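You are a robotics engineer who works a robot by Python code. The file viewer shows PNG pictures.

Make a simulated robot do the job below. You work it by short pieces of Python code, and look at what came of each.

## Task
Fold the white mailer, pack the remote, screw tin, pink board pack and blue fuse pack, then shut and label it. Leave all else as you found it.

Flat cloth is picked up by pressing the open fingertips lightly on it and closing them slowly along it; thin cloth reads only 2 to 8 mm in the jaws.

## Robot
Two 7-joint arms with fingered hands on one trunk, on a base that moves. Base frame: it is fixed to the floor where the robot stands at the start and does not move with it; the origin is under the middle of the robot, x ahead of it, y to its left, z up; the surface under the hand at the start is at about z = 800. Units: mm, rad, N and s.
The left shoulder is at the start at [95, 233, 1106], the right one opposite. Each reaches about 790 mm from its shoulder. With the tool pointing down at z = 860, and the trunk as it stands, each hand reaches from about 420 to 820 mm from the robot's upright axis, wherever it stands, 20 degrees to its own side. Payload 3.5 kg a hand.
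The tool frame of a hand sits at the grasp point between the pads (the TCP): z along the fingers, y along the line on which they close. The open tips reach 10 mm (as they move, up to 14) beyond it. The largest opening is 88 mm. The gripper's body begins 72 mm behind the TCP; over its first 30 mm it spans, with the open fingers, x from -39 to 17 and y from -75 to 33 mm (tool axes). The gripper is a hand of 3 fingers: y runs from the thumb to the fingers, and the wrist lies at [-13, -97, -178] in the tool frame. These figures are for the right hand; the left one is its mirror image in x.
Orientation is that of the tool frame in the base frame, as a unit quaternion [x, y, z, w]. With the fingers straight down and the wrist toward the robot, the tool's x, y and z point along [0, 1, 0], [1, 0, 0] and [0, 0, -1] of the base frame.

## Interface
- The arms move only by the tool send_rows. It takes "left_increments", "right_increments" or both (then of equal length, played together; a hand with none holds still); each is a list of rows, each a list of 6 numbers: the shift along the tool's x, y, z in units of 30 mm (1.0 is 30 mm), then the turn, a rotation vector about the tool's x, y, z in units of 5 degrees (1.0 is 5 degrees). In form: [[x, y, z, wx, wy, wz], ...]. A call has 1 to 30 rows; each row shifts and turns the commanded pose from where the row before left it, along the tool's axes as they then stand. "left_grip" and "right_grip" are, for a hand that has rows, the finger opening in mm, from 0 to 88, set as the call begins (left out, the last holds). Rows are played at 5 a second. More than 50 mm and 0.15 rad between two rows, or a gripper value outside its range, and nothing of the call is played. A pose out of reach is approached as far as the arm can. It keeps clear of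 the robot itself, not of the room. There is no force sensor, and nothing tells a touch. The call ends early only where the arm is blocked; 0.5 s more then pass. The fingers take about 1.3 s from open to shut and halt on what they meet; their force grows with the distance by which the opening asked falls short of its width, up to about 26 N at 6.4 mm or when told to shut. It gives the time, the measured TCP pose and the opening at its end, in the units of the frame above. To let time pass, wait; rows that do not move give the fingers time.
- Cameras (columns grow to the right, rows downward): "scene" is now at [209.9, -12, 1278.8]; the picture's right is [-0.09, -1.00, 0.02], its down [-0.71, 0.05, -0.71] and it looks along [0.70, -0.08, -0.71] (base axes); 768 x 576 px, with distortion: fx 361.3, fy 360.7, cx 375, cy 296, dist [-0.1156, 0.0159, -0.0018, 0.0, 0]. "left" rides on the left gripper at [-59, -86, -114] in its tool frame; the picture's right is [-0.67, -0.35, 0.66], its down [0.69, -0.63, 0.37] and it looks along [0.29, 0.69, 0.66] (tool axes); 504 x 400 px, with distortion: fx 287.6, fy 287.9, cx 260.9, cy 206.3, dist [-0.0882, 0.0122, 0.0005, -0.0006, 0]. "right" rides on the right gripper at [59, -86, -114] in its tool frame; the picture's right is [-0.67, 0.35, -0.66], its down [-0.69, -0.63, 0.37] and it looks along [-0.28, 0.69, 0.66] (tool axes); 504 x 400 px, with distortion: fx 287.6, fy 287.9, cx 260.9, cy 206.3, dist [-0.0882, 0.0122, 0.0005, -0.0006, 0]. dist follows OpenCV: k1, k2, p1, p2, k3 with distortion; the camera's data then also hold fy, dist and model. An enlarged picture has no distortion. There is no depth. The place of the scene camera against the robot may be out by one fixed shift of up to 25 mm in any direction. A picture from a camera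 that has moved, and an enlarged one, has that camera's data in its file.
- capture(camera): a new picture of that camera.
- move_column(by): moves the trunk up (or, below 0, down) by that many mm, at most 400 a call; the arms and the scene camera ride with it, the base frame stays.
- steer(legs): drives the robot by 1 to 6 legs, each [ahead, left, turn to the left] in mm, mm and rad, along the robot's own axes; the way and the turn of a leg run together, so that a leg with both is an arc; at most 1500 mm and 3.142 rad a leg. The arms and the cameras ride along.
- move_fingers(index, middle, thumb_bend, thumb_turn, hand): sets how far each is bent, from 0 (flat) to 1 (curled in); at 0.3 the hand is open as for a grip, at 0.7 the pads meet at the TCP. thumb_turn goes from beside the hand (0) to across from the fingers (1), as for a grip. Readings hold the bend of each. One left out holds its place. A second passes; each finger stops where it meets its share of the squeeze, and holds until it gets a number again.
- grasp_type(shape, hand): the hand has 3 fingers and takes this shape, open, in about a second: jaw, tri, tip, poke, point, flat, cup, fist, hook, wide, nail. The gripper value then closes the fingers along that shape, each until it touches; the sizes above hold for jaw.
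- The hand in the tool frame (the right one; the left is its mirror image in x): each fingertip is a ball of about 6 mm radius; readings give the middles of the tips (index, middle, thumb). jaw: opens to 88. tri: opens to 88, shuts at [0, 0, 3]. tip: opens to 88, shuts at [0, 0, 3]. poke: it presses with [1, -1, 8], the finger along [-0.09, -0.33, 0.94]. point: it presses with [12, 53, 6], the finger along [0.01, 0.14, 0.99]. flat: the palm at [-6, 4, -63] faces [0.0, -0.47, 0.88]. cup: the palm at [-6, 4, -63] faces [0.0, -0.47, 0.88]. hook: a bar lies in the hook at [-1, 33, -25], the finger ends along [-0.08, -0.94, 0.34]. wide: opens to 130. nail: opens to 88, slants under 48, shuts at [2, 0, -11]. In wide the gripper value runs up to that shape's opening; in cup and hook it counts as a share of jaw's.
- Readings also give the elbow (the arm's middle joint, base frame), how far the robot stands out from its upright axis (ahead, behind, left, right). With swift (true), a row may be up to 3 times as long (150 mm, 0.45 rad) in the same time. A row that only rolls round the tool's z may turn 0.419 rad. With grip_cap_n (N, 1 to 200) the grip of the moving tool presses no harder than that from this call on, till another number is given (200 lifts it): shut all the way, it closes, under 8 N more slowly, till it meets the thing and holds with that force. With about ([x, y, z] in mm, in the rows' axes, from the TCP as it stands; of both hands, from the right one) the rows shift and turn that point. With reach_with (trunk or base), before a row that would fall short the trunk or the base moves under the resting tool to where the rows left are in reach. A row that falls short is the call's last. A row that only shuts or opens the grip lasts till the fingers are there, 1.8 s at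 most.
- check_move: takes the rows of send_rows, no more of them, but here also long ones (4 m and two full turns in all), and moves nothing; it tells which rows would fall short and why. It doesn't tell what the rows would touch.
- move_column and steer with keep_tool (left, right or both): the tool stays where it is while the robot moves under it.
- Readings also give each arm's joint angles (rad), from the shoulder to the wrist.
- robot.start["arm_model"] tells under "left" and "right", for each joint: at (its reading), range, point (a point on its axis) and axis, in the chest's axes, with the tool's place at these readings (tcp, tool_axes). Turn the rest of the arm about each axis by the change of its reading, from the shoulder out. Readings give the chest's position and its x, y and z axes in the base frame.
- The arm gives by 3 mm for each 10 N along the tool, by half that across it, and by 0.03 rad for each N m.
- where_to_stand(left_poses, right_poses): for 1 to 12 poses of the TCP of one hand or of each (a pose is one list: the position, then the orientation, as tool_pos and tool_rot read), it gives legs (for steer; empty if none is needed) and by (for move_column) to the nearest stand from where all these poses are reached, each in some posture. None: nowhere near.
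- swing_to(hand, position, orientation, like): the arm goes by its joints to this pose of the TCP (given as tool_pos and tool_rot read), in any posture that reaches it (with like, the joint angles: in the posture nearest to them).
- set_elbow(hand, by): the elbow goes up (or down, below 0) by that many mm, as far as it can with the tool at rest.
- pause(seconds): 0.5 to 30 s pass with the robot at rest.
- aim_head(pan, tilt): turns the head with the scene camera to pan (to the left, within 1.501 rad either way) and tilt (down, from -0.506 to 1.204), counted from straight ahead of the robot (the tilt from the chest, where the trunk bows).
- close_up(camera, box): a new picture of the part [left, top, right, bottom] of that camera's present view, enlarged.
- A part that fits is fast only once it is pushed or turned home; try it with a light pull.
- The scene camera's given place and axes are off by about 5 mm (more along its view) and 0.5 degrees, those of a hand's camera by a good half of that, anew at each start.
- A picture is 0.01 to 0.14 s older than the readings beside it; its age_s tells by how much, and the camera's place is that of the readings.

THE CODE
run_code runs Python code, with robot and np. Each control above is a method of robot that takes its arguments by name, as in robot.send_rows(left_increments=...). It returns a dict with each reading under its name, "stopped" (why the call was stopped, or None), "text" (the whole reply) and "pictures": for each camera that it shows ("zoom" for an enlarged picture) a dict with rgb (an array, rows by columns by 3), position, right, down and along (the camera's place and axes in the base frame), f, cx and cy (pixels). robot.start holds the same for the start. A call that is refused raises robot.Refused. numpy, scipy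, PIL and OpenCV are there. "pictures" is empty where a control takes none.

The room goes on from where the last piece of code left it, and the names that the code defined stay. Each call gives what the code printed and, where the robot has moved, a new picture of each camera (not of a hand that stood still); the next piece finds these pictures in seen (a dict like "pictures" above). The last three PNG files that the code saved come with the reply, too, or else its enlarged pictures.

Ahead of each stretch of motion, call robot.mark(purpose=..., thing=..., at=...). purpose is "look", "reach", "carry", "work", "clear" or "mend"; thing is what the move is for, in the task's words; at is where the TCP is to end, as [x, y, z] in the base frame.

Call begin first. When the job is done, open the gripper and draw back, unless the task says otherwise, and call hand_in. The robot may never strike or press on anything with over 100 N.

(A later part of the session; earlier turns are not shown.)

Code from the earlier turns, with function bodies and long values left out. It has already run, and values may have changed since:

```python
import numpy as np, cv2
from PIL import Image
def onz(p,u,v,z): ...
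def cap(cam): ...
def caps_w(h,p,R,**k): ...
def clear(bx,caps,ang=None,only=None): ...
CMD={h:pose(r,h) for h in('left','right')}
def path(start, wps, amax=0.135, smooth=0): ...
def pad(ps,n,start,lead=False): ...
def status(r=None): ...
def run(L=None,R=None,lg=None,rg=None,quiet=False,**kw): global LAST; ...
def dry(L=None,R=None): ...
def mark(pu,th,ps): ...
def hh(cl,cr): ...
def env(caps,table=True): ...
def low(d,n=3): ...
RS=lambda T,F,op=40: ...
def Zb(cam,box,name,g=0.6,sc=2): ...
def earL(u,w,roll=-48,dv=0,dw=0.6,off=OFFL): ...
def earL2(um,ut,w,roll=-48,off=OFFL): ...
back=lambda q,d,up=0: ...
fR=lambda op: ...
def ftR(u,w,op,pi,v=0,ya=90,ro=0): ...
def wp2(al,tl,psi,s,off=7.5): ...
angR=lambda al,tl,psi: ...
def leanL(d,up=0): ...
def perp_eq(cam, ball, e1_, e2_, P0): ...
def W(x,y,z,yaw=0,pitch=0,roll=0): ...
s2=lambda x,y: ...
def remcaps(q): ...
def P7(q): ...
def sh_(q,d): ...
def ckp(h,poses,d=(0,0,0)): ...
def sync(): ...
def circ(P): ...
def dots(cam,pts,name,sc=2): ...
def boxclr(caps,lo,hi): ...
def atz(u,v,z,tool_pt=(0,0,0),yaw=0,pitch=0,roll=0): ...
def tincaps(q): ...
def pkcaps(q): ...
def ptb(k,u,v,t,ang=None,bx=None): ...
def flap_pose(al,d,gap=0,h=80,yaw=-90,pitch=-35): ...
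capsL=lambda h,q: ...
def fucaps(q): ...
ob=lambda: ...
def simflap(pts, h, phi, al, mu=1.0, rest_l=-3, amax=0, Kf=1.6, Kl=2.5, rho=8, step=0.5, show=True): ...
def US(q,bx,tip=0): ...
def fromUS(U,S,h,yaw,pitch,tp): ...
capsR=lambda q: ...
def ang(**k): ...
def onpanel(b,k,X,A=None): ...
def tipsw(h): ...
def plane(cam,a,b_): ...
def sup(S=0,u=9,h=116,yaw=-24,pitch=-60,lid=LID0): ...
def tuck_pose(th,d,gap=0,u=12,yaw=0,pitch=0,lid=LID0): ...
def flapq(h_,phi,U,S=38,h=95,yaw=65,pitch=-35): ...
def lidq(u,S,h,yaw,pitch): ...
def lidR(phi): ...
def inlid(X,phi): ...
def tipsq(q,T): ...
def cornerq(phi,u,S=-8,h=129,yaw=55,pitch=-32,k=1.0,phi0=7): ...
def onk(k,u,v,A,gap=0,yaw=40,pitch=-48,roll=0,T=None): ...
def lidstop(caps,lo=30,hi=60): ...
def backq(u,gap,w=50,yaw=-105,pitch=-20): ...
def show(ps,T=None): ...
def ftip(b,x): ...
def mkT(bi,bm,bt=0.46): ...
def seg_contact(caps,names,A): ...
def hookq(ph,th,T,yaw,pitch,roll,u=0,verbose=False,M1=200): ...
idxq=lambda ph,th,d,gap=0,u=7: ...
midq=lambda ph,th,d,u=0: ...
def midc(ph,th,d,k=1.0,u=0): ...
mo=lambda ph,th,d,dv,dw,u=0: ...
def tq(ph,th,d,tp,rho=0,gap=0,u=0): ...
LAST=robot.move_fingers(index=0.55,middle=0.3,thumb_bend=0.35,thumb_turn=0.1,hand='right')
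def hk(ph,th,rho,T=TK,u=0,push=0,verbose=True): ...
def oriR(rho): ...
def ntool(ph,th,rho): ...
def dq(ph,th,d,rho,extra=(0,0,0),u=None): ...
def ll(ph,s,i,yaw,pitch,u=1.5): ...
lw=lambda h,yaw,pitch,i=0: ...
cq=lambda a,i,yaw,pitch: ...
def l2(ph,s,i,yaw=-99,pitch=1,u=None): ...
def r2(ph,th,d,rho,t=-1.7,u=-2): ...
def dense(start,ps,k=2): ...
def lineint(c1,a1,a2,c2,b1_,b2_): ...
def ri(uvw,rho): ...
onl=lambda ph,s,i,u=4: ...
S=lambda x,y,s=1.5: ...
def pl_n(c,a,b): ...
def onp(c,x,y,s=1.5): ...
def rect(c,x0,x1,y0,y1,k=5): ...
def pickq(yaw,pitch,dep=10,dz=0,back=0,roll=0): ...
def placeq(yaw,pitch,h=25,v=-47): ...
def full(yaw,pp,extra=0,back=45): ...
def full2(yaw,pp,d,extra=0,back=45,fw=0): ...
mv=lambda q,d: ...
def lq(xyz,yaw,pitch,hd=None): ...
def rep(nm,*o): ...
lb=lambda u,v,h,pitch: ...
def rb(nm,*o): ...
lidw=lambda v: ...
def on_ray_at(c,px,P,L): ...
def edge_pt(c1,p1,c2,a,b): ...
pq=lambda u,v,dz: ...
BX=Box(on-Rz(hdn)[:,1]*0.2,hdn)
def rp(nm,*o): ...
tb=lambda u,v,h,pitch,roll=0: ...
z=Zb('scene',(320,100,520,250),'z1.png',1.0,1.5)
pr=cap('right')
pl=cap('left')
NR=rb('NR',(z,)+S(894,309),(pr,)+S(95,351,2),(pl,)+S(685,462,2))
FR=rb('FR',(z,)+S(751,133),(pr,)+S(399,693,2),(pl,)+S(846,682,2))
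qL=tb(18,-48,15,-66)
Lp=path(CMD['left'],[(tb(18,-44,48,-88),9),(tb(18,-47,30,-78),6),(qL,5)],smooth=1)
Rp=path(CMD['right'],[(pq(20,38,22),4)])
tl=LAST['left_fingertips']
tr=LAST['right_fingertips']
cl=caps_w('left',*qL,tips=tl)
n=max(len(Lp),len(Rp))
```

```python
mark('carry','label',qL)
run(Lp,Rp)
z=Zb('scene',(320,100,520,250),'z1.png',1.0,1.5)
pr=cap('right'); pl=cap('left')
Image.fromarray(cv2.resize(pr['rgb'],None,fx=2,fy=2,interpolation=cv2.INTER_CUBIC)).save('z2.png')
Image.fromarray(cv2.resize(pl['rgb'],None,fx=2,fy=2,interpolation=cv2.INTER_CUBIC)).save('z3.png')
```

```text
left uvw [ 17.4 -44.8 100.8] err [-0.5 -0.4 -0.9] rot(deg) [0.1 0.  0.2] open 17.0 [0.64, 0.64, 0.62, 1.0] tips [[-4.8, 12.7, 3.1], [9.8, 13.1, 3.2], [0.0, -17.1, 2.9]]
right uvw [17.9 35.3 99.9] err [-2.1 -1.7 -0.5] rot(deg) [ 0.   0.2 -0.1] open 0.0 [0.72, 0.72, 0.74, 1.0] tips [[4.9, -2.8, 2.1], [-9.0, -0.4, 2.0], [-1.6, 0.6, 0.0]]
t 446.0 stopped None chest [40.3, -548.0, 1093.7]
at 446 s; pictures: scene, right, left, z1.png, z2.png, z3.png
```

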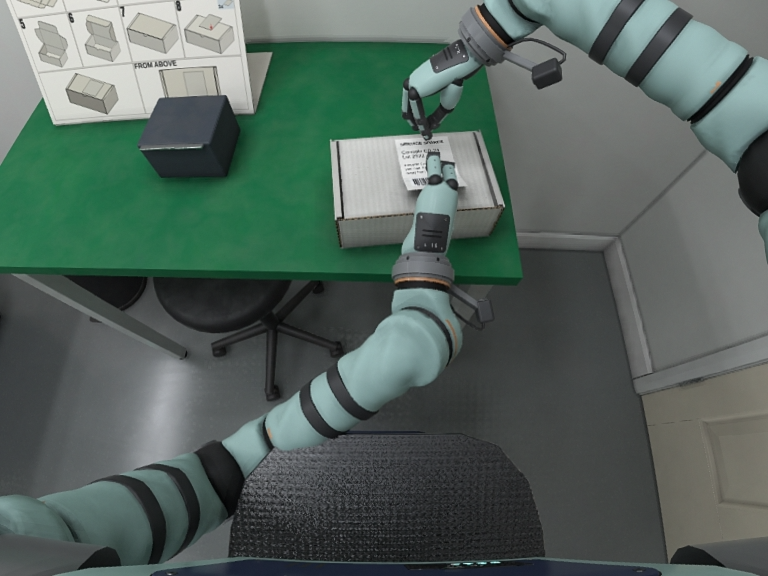

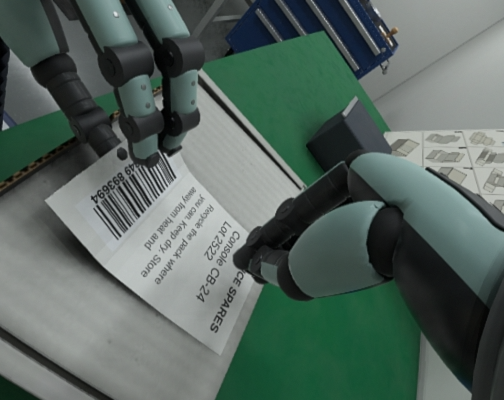

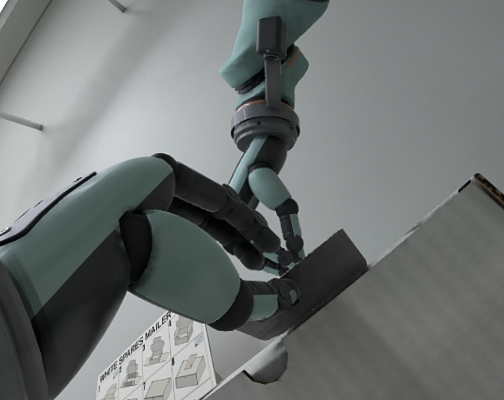

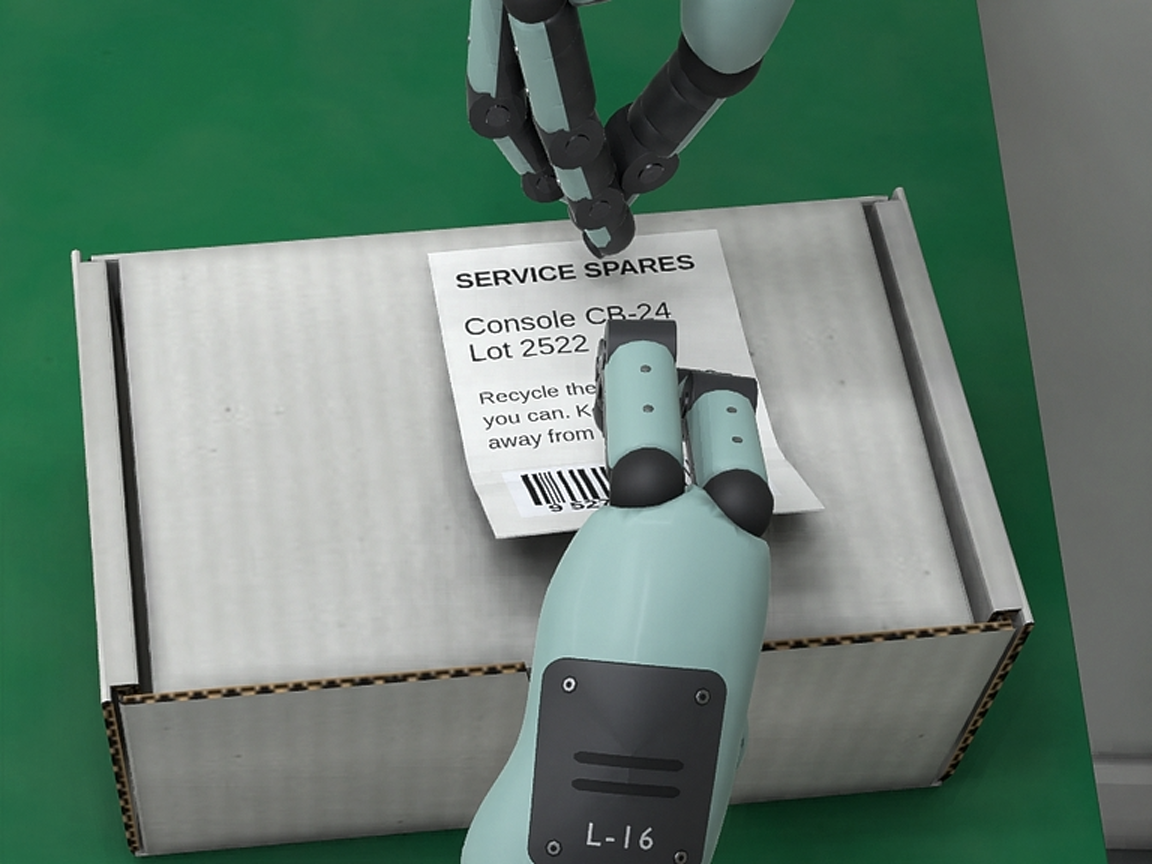

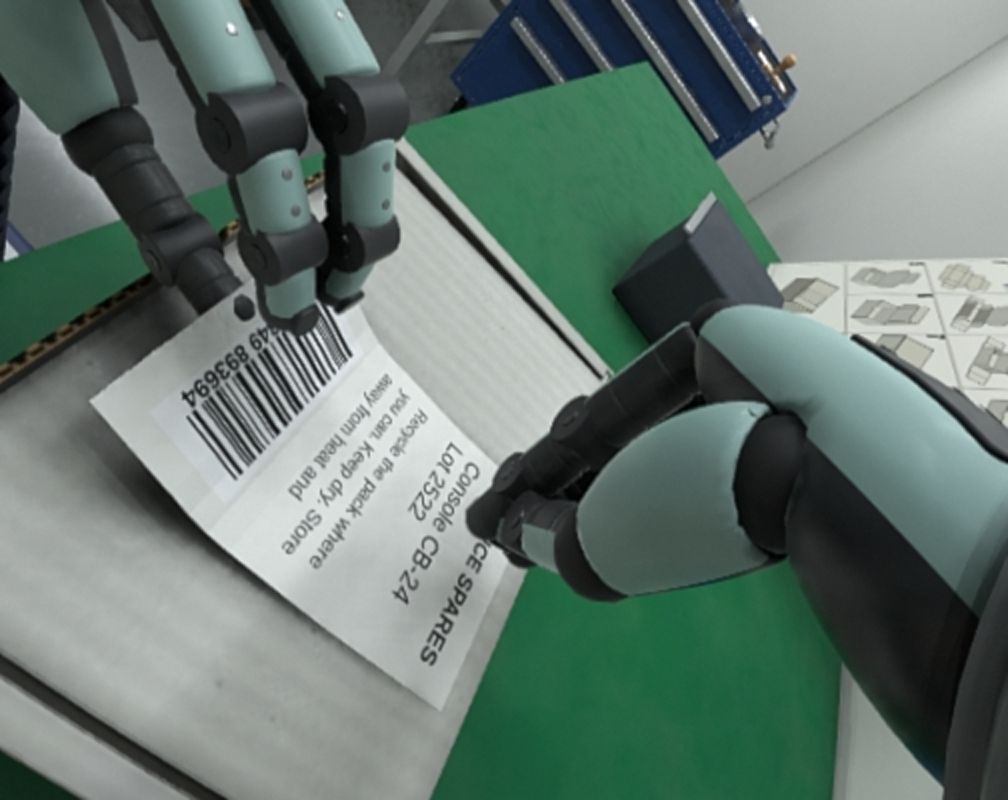

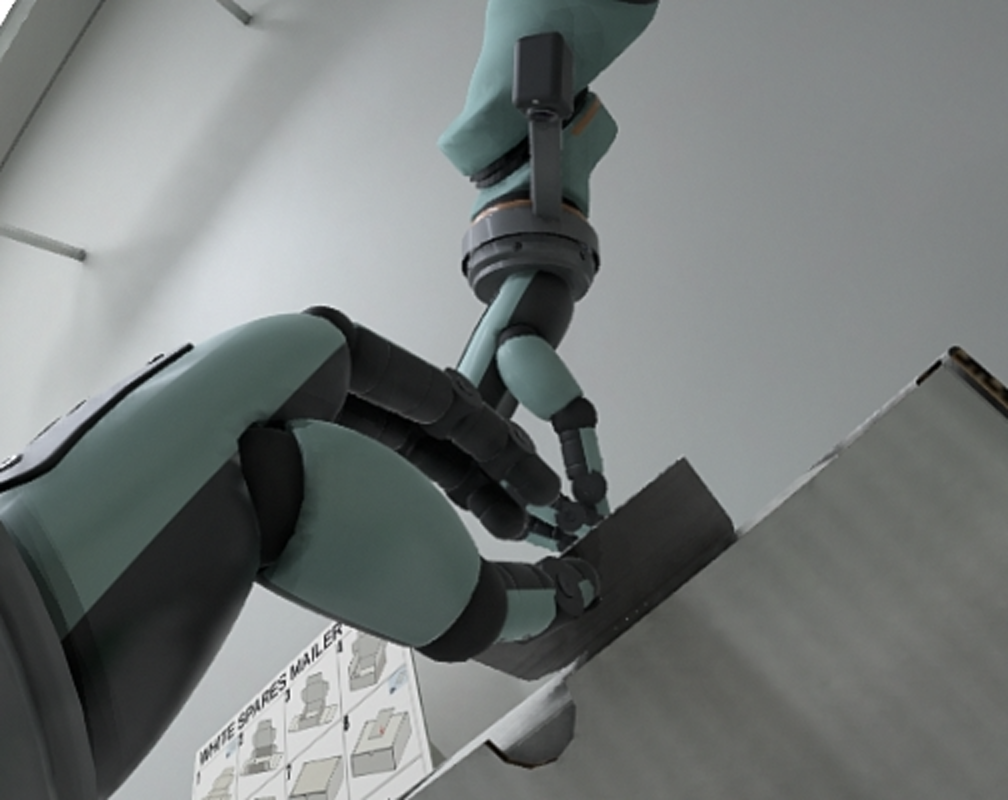

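```python
for nm,p,w in (('FL',(428,253),70.5),('FR',(717,229),70.5),('hingeL',(472,484),69),('hingeR',(780,452),69)):
    print(nm,np.round(BX.b(onz(z,*S(*p),802+w)),1))
rb('FR',(z,)+S(717,229),(pr,)+S(441,711,2))
rb('hR',(z,)+S(780,452),(pr,)+S(196,524,2))
rb('NR',(z,)+S(824,509),(pr,)+S(90,402,2),(pl,)+S(683,457,2))
for nm,p,w in (('lidFL',(120,257),70),('lidFR',(866,197),70),('lidNL',(152,690),66),('lidNR',(978,622),66)):
    print(nm,np.round(BX.b(onz(z,*S(*p),802+w)),1))
print([np.round(BX.b(t),1) for t in tipsw('left')])
print([np.round(BX.b(t),1) for t in tipsw('right')])
```

```text
FL [-17.4  63.3  70.5]
FR [59.3 64.  70.5]
hingeL [-15.6 -12.3  69. ]
hingeR [ 61.9 -10.1  69. ]
FR [58.1 59.6 73.9] [0.6, 0.6]
hR [ 59.  -19.   78.3] [1.0, 1.0]
NR [ 59.1 -49.1  91.2] [1.8, 1.5, 1.6]
lidFL [-97.6  70.7  70. ]
lidFR [100.9  71.9  70. ]
lidNL [-98.4 -63.2  66. ]
lidNR [100.3 -63.6  66. ]
[array([ 23.6, -37.9, 111.2]), array([  9.3, -34.9, 111.5]), array([ 16.6, -49. ,  84. ])]
[array([20.7, 30.4, 97.8]), array([18.3, 44.3, 97.9]), array([17.3, 36.9, 99.9])]
at 446 s; pictures: none, as the robot has not moved
```

```python
q1=pq(21,4,-8)
Rp=path(CMD['right'],[(pq(21,8,16),14),(pq(21,4,6),7),(q1,4)],smooth=1)+[q1]*2
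Lp=path(CMD['left'],[(tb(18,-48.5,13.5,-66),0.4)])
print(len(Rp),len(Lp), low(clear(BX,caps_w('left',*Lp[-1],tips=LAST['left_fingertips']))))
mark('work','label',q1)
run(Lp,Rp)
z=Zb('scene',(320,100,520,250),'z1.png',1.0,1.5)
pr=cap('right'); pl=cap('left')
Image.fromarray(cv2.resize(pr['rgb'],None,fx=2,fy=2,interpolation=cv2.INTER_CUBIC)).save('z2.png')
Image.fromarray(cv2.resize(pl['rgb'],None,fx=2,fy=2,interpolation=cv2.INTER_CUBIC)).save('z3.png')
print([np.round(BX.b(t),1) for t in tipsw('right')], lidw(4))
```

```text
10 4 [('F', 2.2, 'thumb'), ('lid', 6.6, 'thumb'), ('tuck', 7.6, 'thumb')]
left uvw [ 16.9 -45.8 100.2] err [-1.  -0.9 -0. ] rot(deg) [ 0.3 -0.   0.1] open 16.0 [0.64, 0.64, 0.63, 1.0] tips [[-4.8, 12.7, 3.1], [9.8, 13.1, 3.2], [0.0, -14.7, 1.7]]
right uvw [20.5  3.6 76.3] err [-0.5  0.6  7.1] rot(deg) [ 0.4  0.2 -0.2] open 0.0 [0.72, 0.72, 0.74, 1.0] tips [[4.9, -2.8, 2.1], [-9.0, -1.2, 1.9], [-1.6, 0.6, 0.0]]
t 449.2 stopped None chest [37.7, -547.0, 1093.7]
[array([23.3, -1.3, 74.2]), array([21.7, 12.6, 74.5]), array([19.9,  5.2, 76.3])] 68.72026222550072
at 449 s; pictures: scene, right, z1.png, z2.png, z3.png
```

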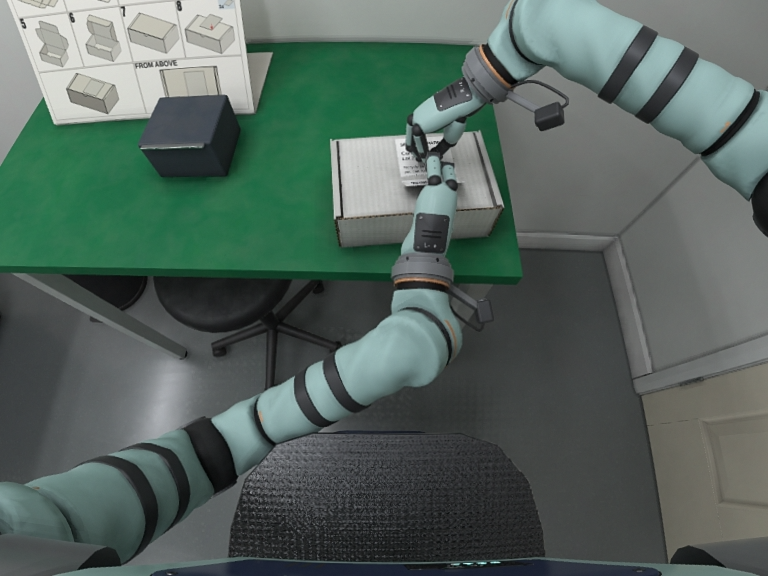

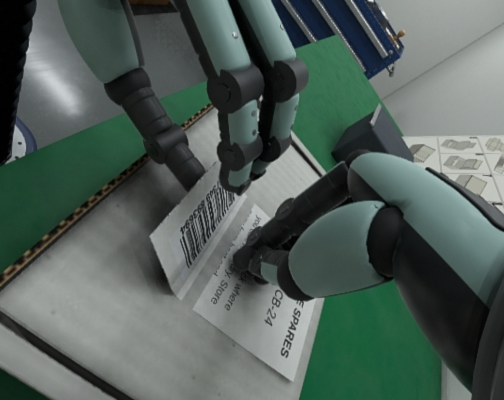

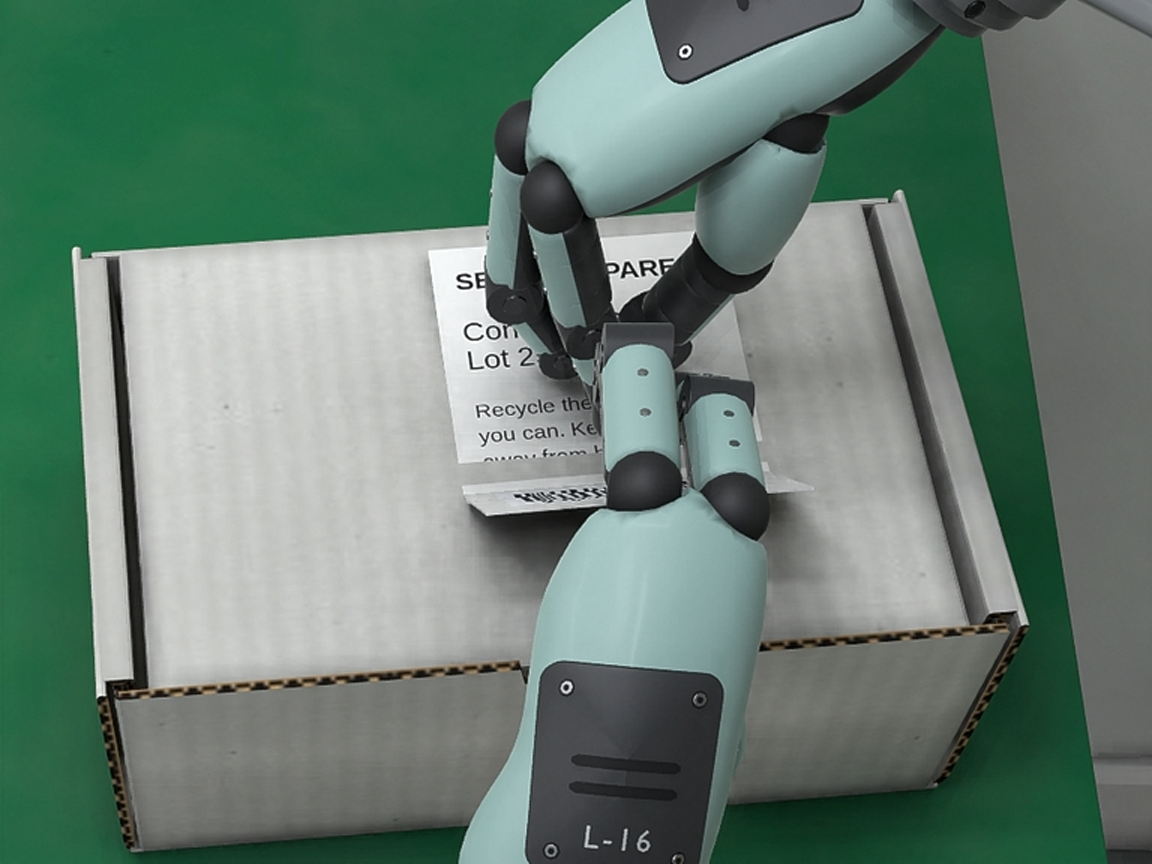

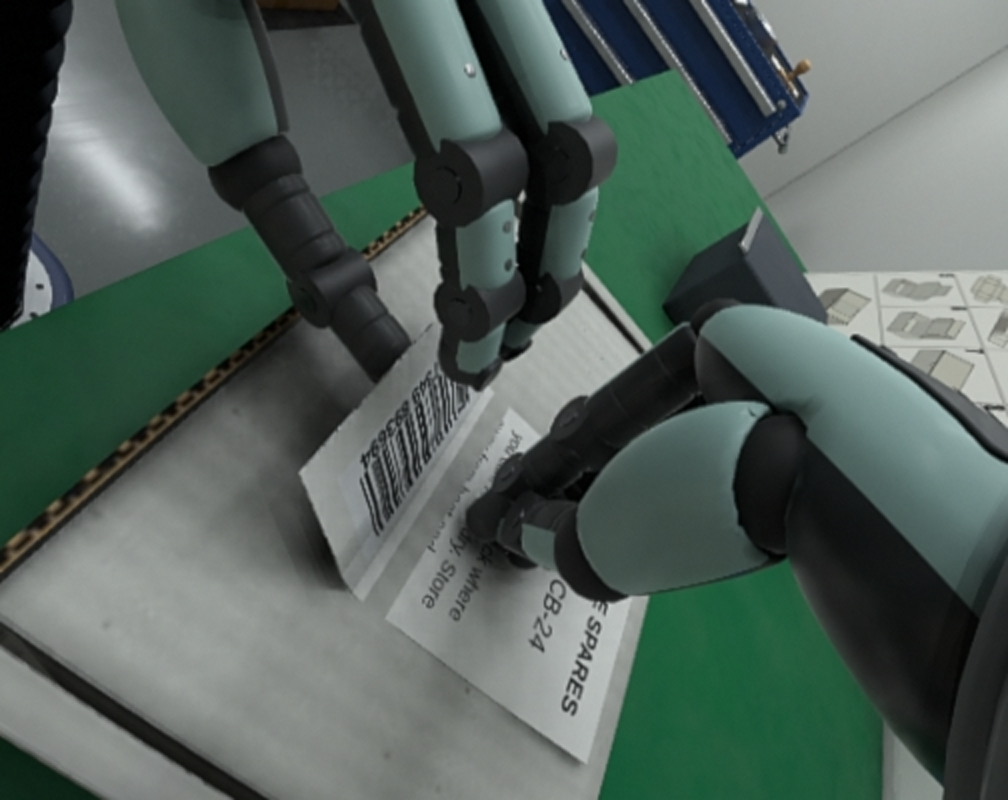

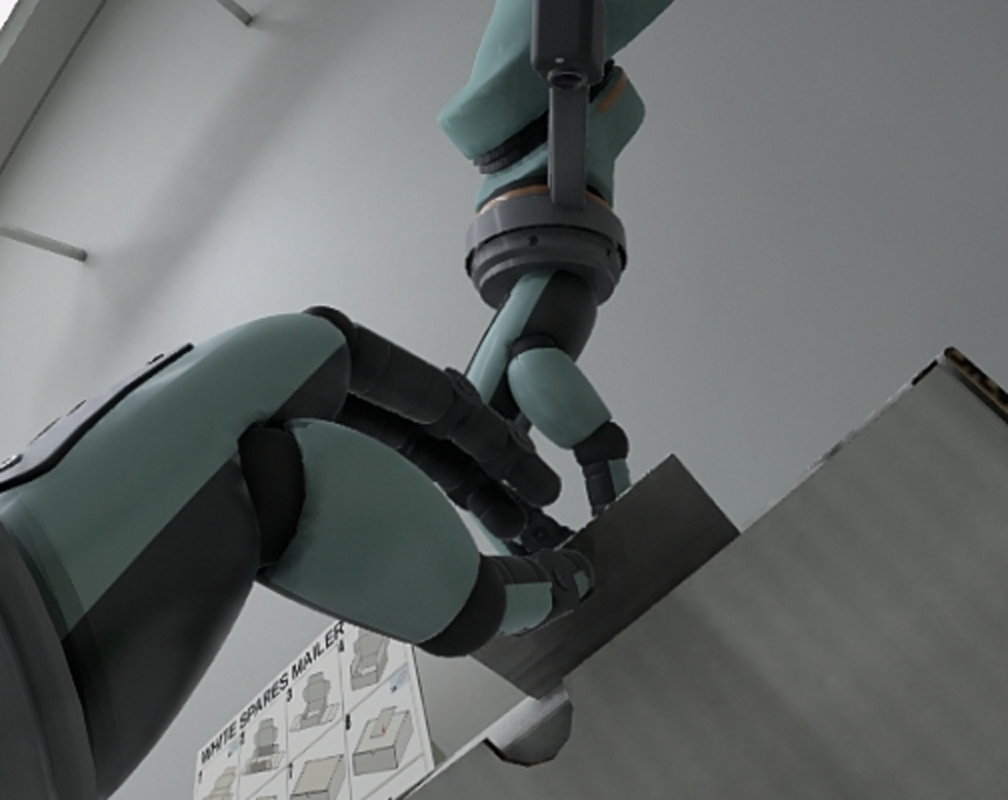

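```python
print([np.round(BX.b(t),1) for t in tipsw('left')])
q2=tb(18,-61,13.5,-66)
Lp=path(CMD['left'],[(q2,3.2)])
mark('clear','label',q2)
run(Lp,None)
def three():
    global z,pr,pl
    z=Zb('scene',(320,100,520,250),'z1.png',1.0,1.5)
    pr=cap('right'); pl=cap('left')
    Image.fromarray(cv2.resize(pr['rgb'],None,fx=2,fy=2,interpolation=cv2.INTER_CUBIC)).save('z2.png')
    Image.fromarray(cv2.resize(pl['rgb'],None,fx=2,fy=2,interpolation=cv2.INTER_CUBIC)).save('z3.png')
three()
print([np.round(BX.b(t),1) for t in tipsw('left')])
print([np.round(BX.b(t),1) for t in tipsw('right')])
```

```text
[array([ 23.1, -38.9, 110.6]), array([  8.8, -35.9, 110.9]), array([ 16.1, -50.1,  86.1])]
left uvw [ 18.1 -59.1  99.5] err [ 0.2 -1.7 -0.7] rot(deg) [0.1 0.  0.2] open 16.0 [0.64, 0.64, 0.63, 1.0] tips [[-4.8, 12.7, 3.1], [9.8, 13.1, 3.2], [0.0, -14.7, 1.7]]
right uvw [20.5  3.6 76.3] err [-0.5  0.6  7.1] rot(deg) [ 0.4  0.2 -0.2] open 0.0 [0.72, 0.72, 0.74, 1.0] tips [[4.9, -2.8, 2.1], [-9.0, -1.2, 1.9], [-1.6, 0.6, 0.0]]
t 450.2 stopped None chest [37.6, -546.9, 1093.7]
[array([ 24.3, -52.1, 109.9]), array([ 10. , -49.2, 110.2]), array([ 17.3, -63.4,  85.4])]
[array([23.3, -1.3, 74.2]), array([21.7, 12.6, 74.5]), array([19.9,  5.2, 76.3])]
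at 450 s; pictures: scene, left, z1.png, z2.png, z3.png
```

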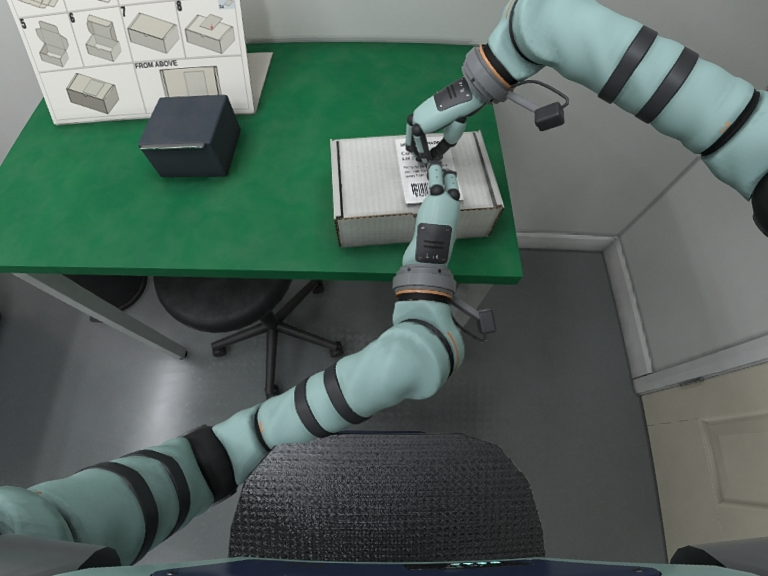

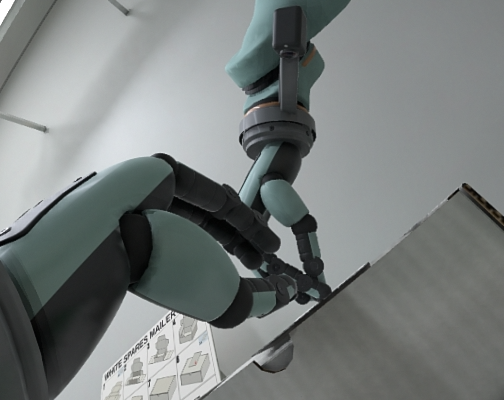

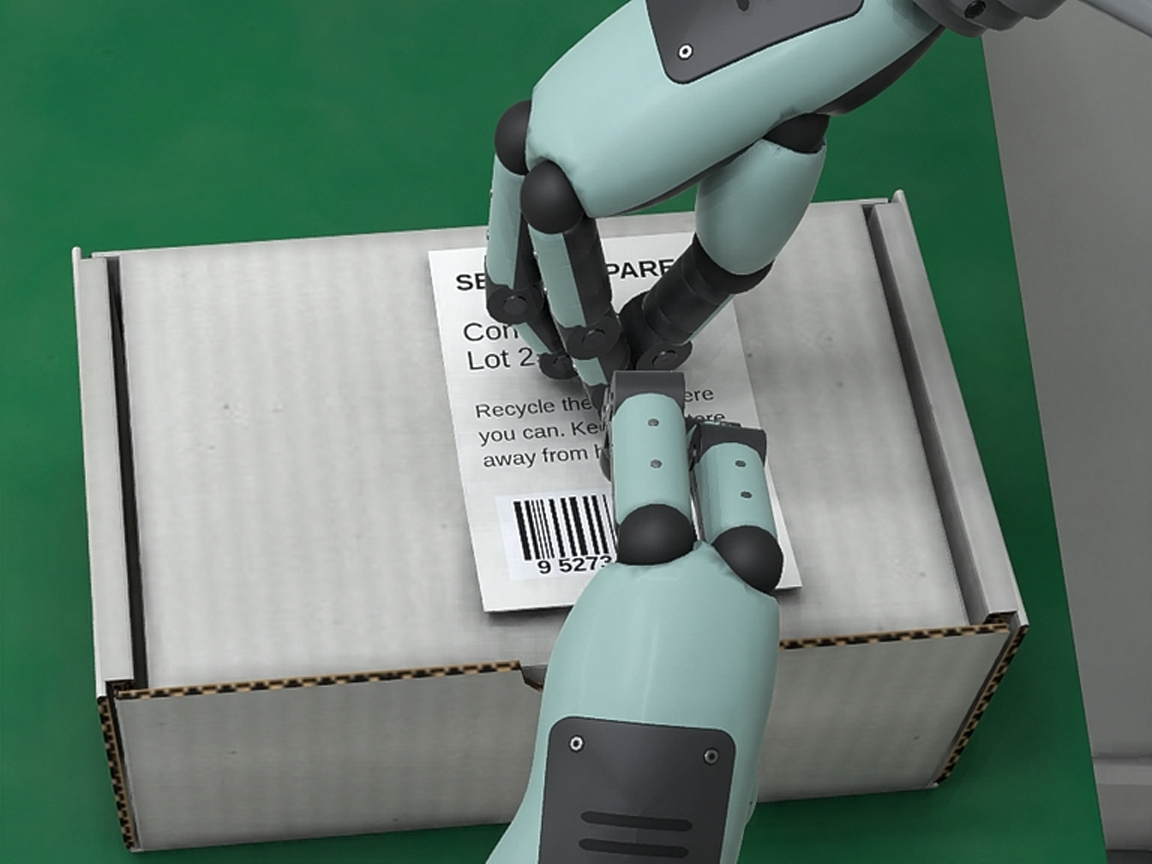

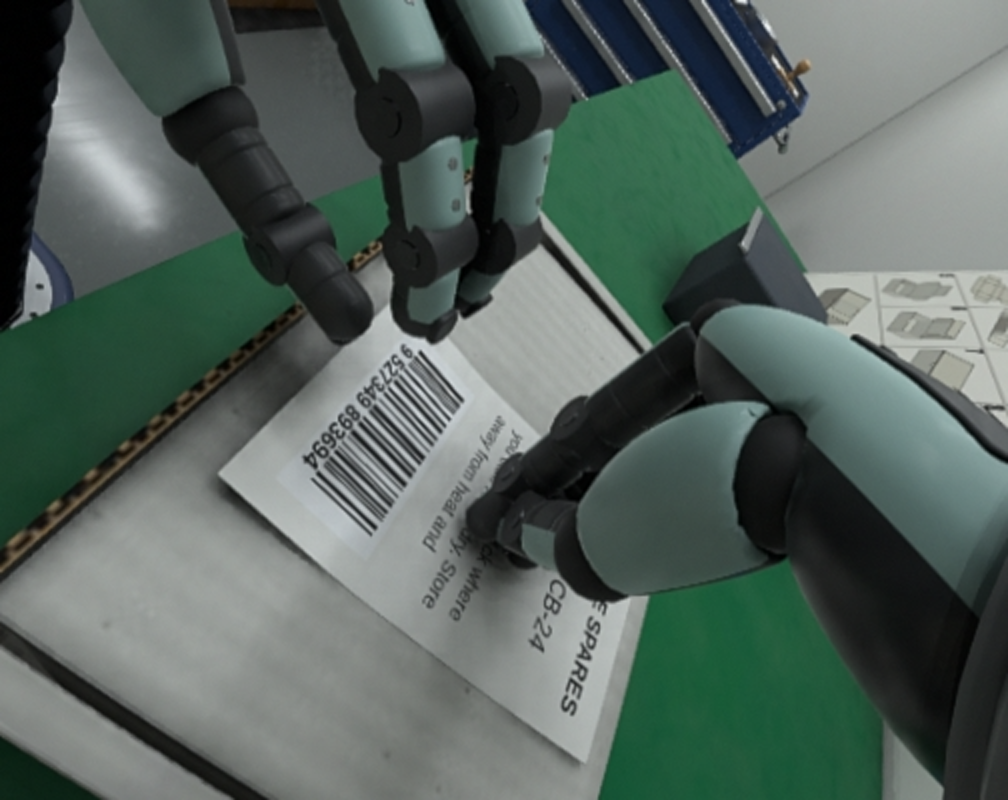

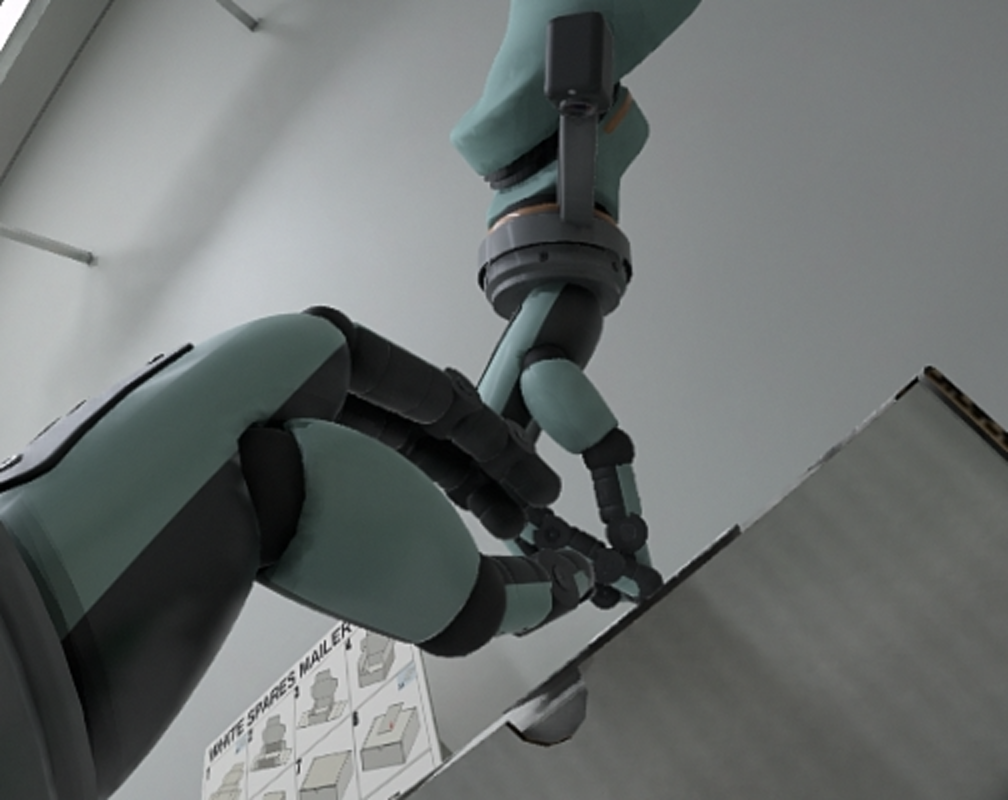

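```python
for nm,p,w in (('FL',(428,251),70.5),('NL',(484,611),70),('NR',(802,587),70)):
    print(nm,np.round(BX.b(onz(z,*S(*p),802+w)),1))
rb('NR',(z,)+S(802,587),(pr,)+S(219,474,2),(pl,)+S(738,526,2))
print('FR pr',np.round(BX.b(onz(pr,*S(586,762,2),802+71)),1))
for nm,p,w in (('lidFL',(120,256),70),('lidFR',(864,199),70),('lidNL',(148,688),66),('lidNR',(970,625),66)):
    print(nm,np.round(BX.b(onz(z,*S(*p),802+w)),1))
qrest=W(485,-385,915,-15,-68)
Lp=path(CMD['left'],[(tb(12,-82,20,-66),10),(tb(-35,-98,42,-67),20),(tb(-120,-76,46,-68),26),(qrest,22)],smooth=1)
def dab(u,v,dz=-7,hold=2,up=6):
    return [pq(u,v,up),pq(u,v,0.5),pq(u,v,(dz+0.5)/2),pq(u,v,dz)]+[pq(u,v,dz)]*hold+[pq(u,v,0)]
Rp=[pq(21,4,-3),pq(21,4,4),pq(21,0,9),pq(21,-12,11),pq(21,-26,11),pq(21,-34,9)]+dab(21,-36)+[pq(24,-36,7),pq(38,-36,8)]+dab(45,-36)+[pq(43,-36,7)]
tl=LAST['left_fingertips']; tr=LAST['right_fingertips']
n=max(len(Lp),len(Rp)); print(len(Lp),len(Rp))
print([hh(caps_w('left',*a,tips=tl),caps_w('right',*b,tips=tr))[0] for a,b in zip(pad(Lp,n,None),pad(Rp,n,None))])
print([low(clear(BX,caps_w('left',*a,tips=tl)),1)[0][:2] for a in Lp])
dry(Lp,Rp)
```

```text
FL [-17.7  63.2  70.5]
NL [-18.4 -52.6  70. ]
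NR [ 58.5 -53.3  70. ]
NR [ 56.9 -55.5  70.3] [1.9, 1.2, 1.5]
FR pr [56.1 60.7 71. ]
lidFL [-98.1  70.2  70. ]
lidFR [100.1  70.5  70. ]
lidNL [-99.8 -63.7  66. ]
lidNR [ 98.  -65.4  66. ]
14 23
[41.4, 49.0, 52.4, 49.2, 42.9, 44.6, 56.9, 75.3, 94.6, 112.3, 129.1, 146.8, 164.4, 186.0, 200.0, 206.8, 206.4, 206.2, 206.1, 206.1, 206.1, 206.4, 204.9]
[('F', 11.4), ('F', 17.5), ('F', 25.2), ('F', 34.1), ('F', 41.6), ('F', 44.5), ('F', 43.9), ('tL', 41.5), ('tL', 40.5), ('tL', 45.5), ('oL', 55.6), ('oL', 69.0), ('oL', 84.4), ('oL', 100.7)]
23 rows; ['every row is in reach']
at 450 s; pictures: scene
```

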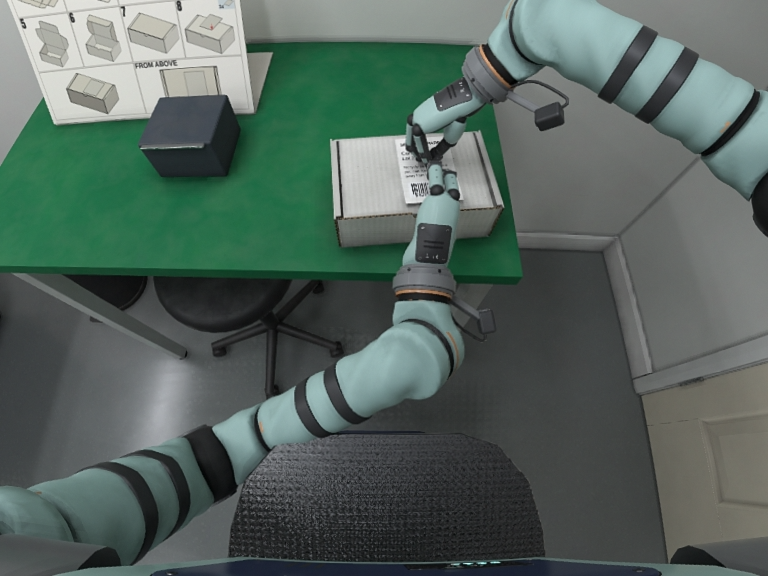

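```python
print([low(env(caps_w('left',*a,tips=[[-5,49,2],[9,50,3],[0,-50,1]])),1)[0][:2] for a in Lp[5:]])
print([low(clear(BX,caps_w('left',*a,tips=[[-5,49,2],[9,50,3],[0,-50,1]])),1)[0][:2] for a in Lp[5:]])
ok=min(low(env(caps_w('left',*a,tips=[[-5,49,2],[9,50,3],[0,-50,1]])),1)[0][1] for a in Lp[5:])>15 and min(low(clear(BX,caps_w('left',*a,tips=[[-5,49,2],[9,50,3],[0,-50,1]])),1)[0][1] for a in Lp[5:])>10
print(ok)
if ok:
    R1=[pq(21,4,-3),pq(21,4,4),pq(21,0,9),pq(21,-12,12),pq(21,-26,12),pq(21,-35,11)]
    mark('clear','label',Lp[5])
    run(Lp[:6],R1,quiet=True)
    if not LAST['stopped']:
        R2=dab(21,-37,-7.5,2)+[pq(22,-37,7),pq(30,-37,11)]
        mark('work','label',pq(21,-37,-7.5))
        run(Lp[6:],R2,lg=70)
    three()
```

```text
[('table', 76.9), ('table', 78.6), ('table', 79.6), ('table', 79.4), ('table', 76.6), ('table', 72.7), ('table', 68.7), ('table', 64.7), ('table', 60.8)]
[('F', 33.3), ('F', 29.1), ('F', 24.1), ('oL', 20.9), ('oL', 30.3), ('oL', 46.0), ('oL', 64.2), ('oL', 82.9), ('oL', 101.8)]
True
left uvw [-212.2  -31.6  114. ] err [-0.6 -0.7  1. ] rot(deg) [-0.3  0.   0.1] open 68.6 [0.39, 0.39, 0.39, 0.99] tips [[-5.3, 39.6, 2.8], [9.8, 39.9, 3.7], [-0.4, -41.9, 2.7]]
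right uvw [ 29.5 -38.3  87.3] err [-0.5 -0.3  0.5] rot(deg) [ 0.1 -0.   0. ] open 0.0 [0.72, 0.72, 0.74, 1.0] tips [[4.9, -2.8, 2.1], [-8.4, 0.5, 2.4], [-1.6, 0.6, 0.0]]
t 455.5 stopped None chest [40.4, -547.4, 1093.6]
at 456 s; pictures: scene, right, left, z1.png, z2.png, z3.png
```

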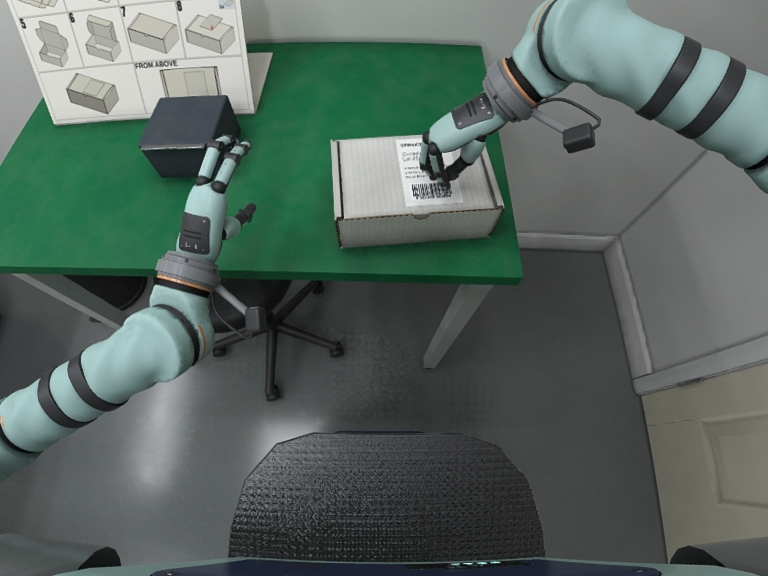

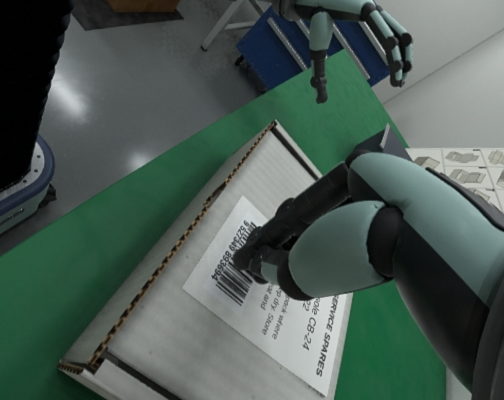

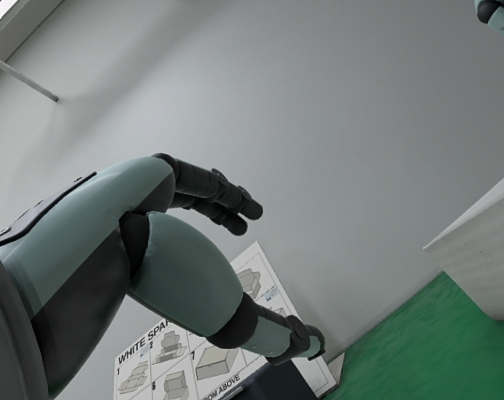

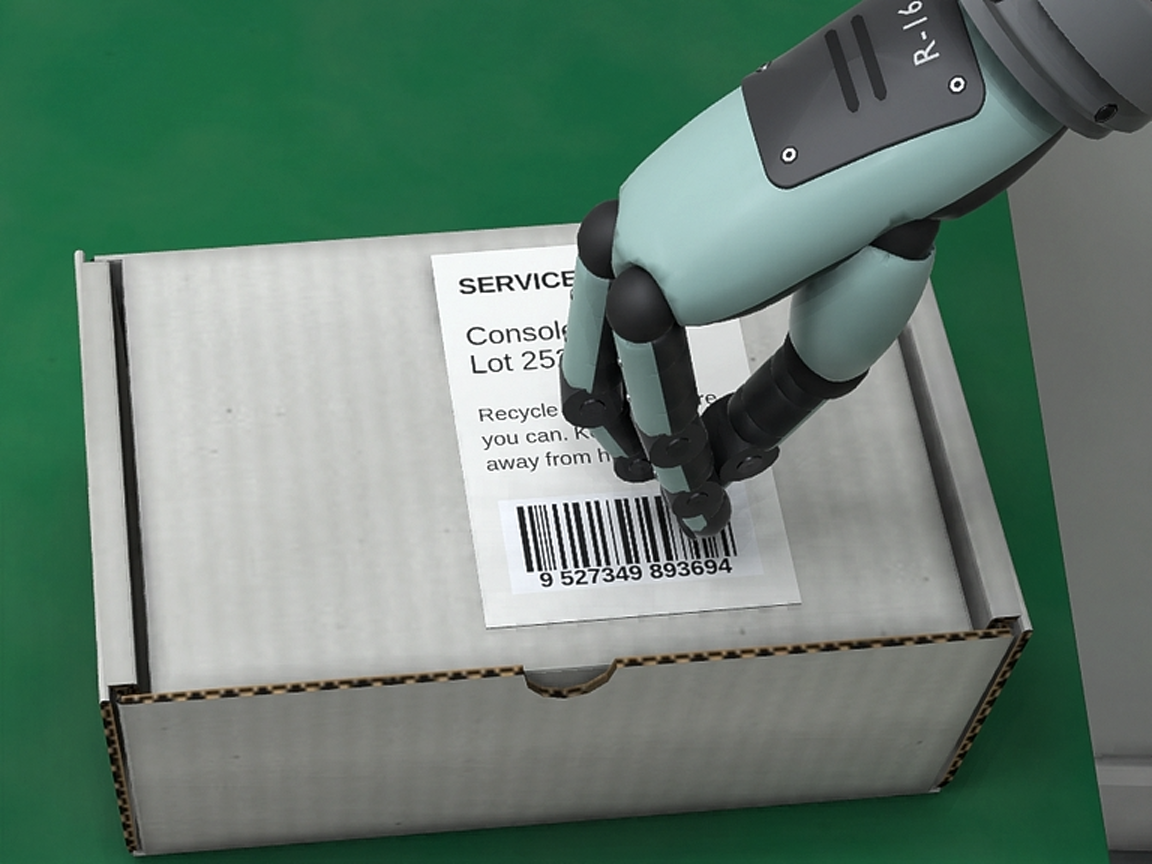

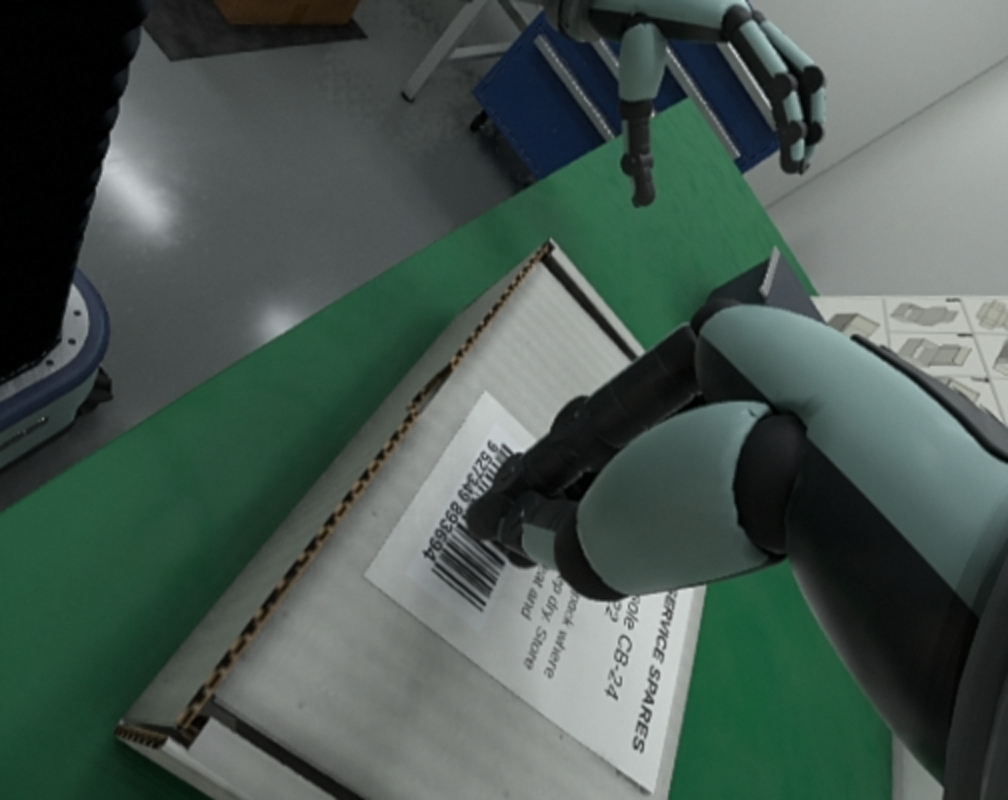

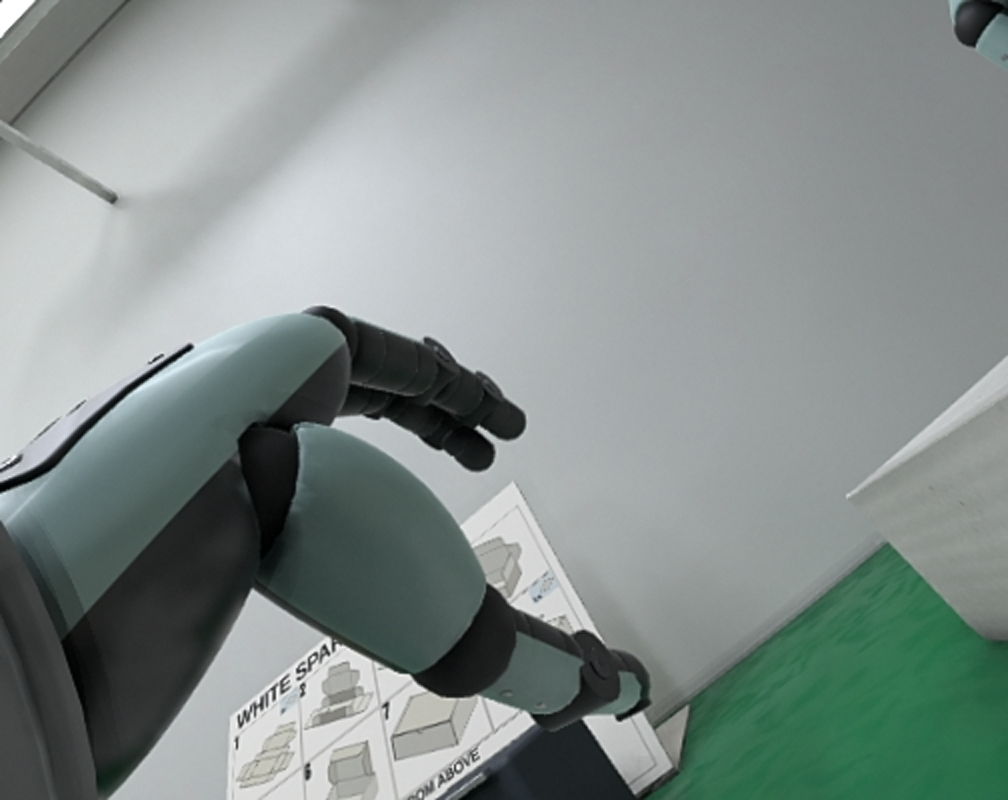

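```python
def dab2(u,v,dz=-7.5): return [pq(u,v,7),pq(u,v,1),pq(u,v,-3.5),pq(u,v,dz),pq(u,v,dz),pq(u,v,dz),pq(u,v,0),pq(u,v,7)]
Ra=dab2(45,-38)+[pq(45,-20,11),pq(45,3,12),pq(45,26,11)]+dab2(45,42)+[pq(33,42,9)]+dab2(20,42)
print(len(Ra)); dry(None,Ra)
mark('work','label',pq(20,42,-7.5))
run(None,Ra,quiet=True)
status()
three()
```

```text
28
28 rows; ['every row is in reach']
left uvw [-212.2  -31.8  113.7] err [-0.6 -0.9  0.7] rot(deg) [-0.3  0.   0.1] open 68.6 [0.39, 0.39, 0.39, 0.99] tips [[-5.3, 39.6, 2.8], [9.8, 39.9, 3.7], [-0.4, -41.9, 2.7]]
right uvw [20.1 41.6 86.6] err [0.1 0.6 1.1] rot(deg) [ 0.1 -0.   0. ] open 0.0 [0.72, 0.72, 0.74, 1.0] tips [[4.9, -2.8, 2.1], [-8.4, 0.5, 2.4], [-1.6, 0.6, 0.0]]
t 462.1 stopped None chest [40.6, -547.1, 1093.6]
at 462 s; pictures: scene, right, z1.png, z2.png, z3.png
```

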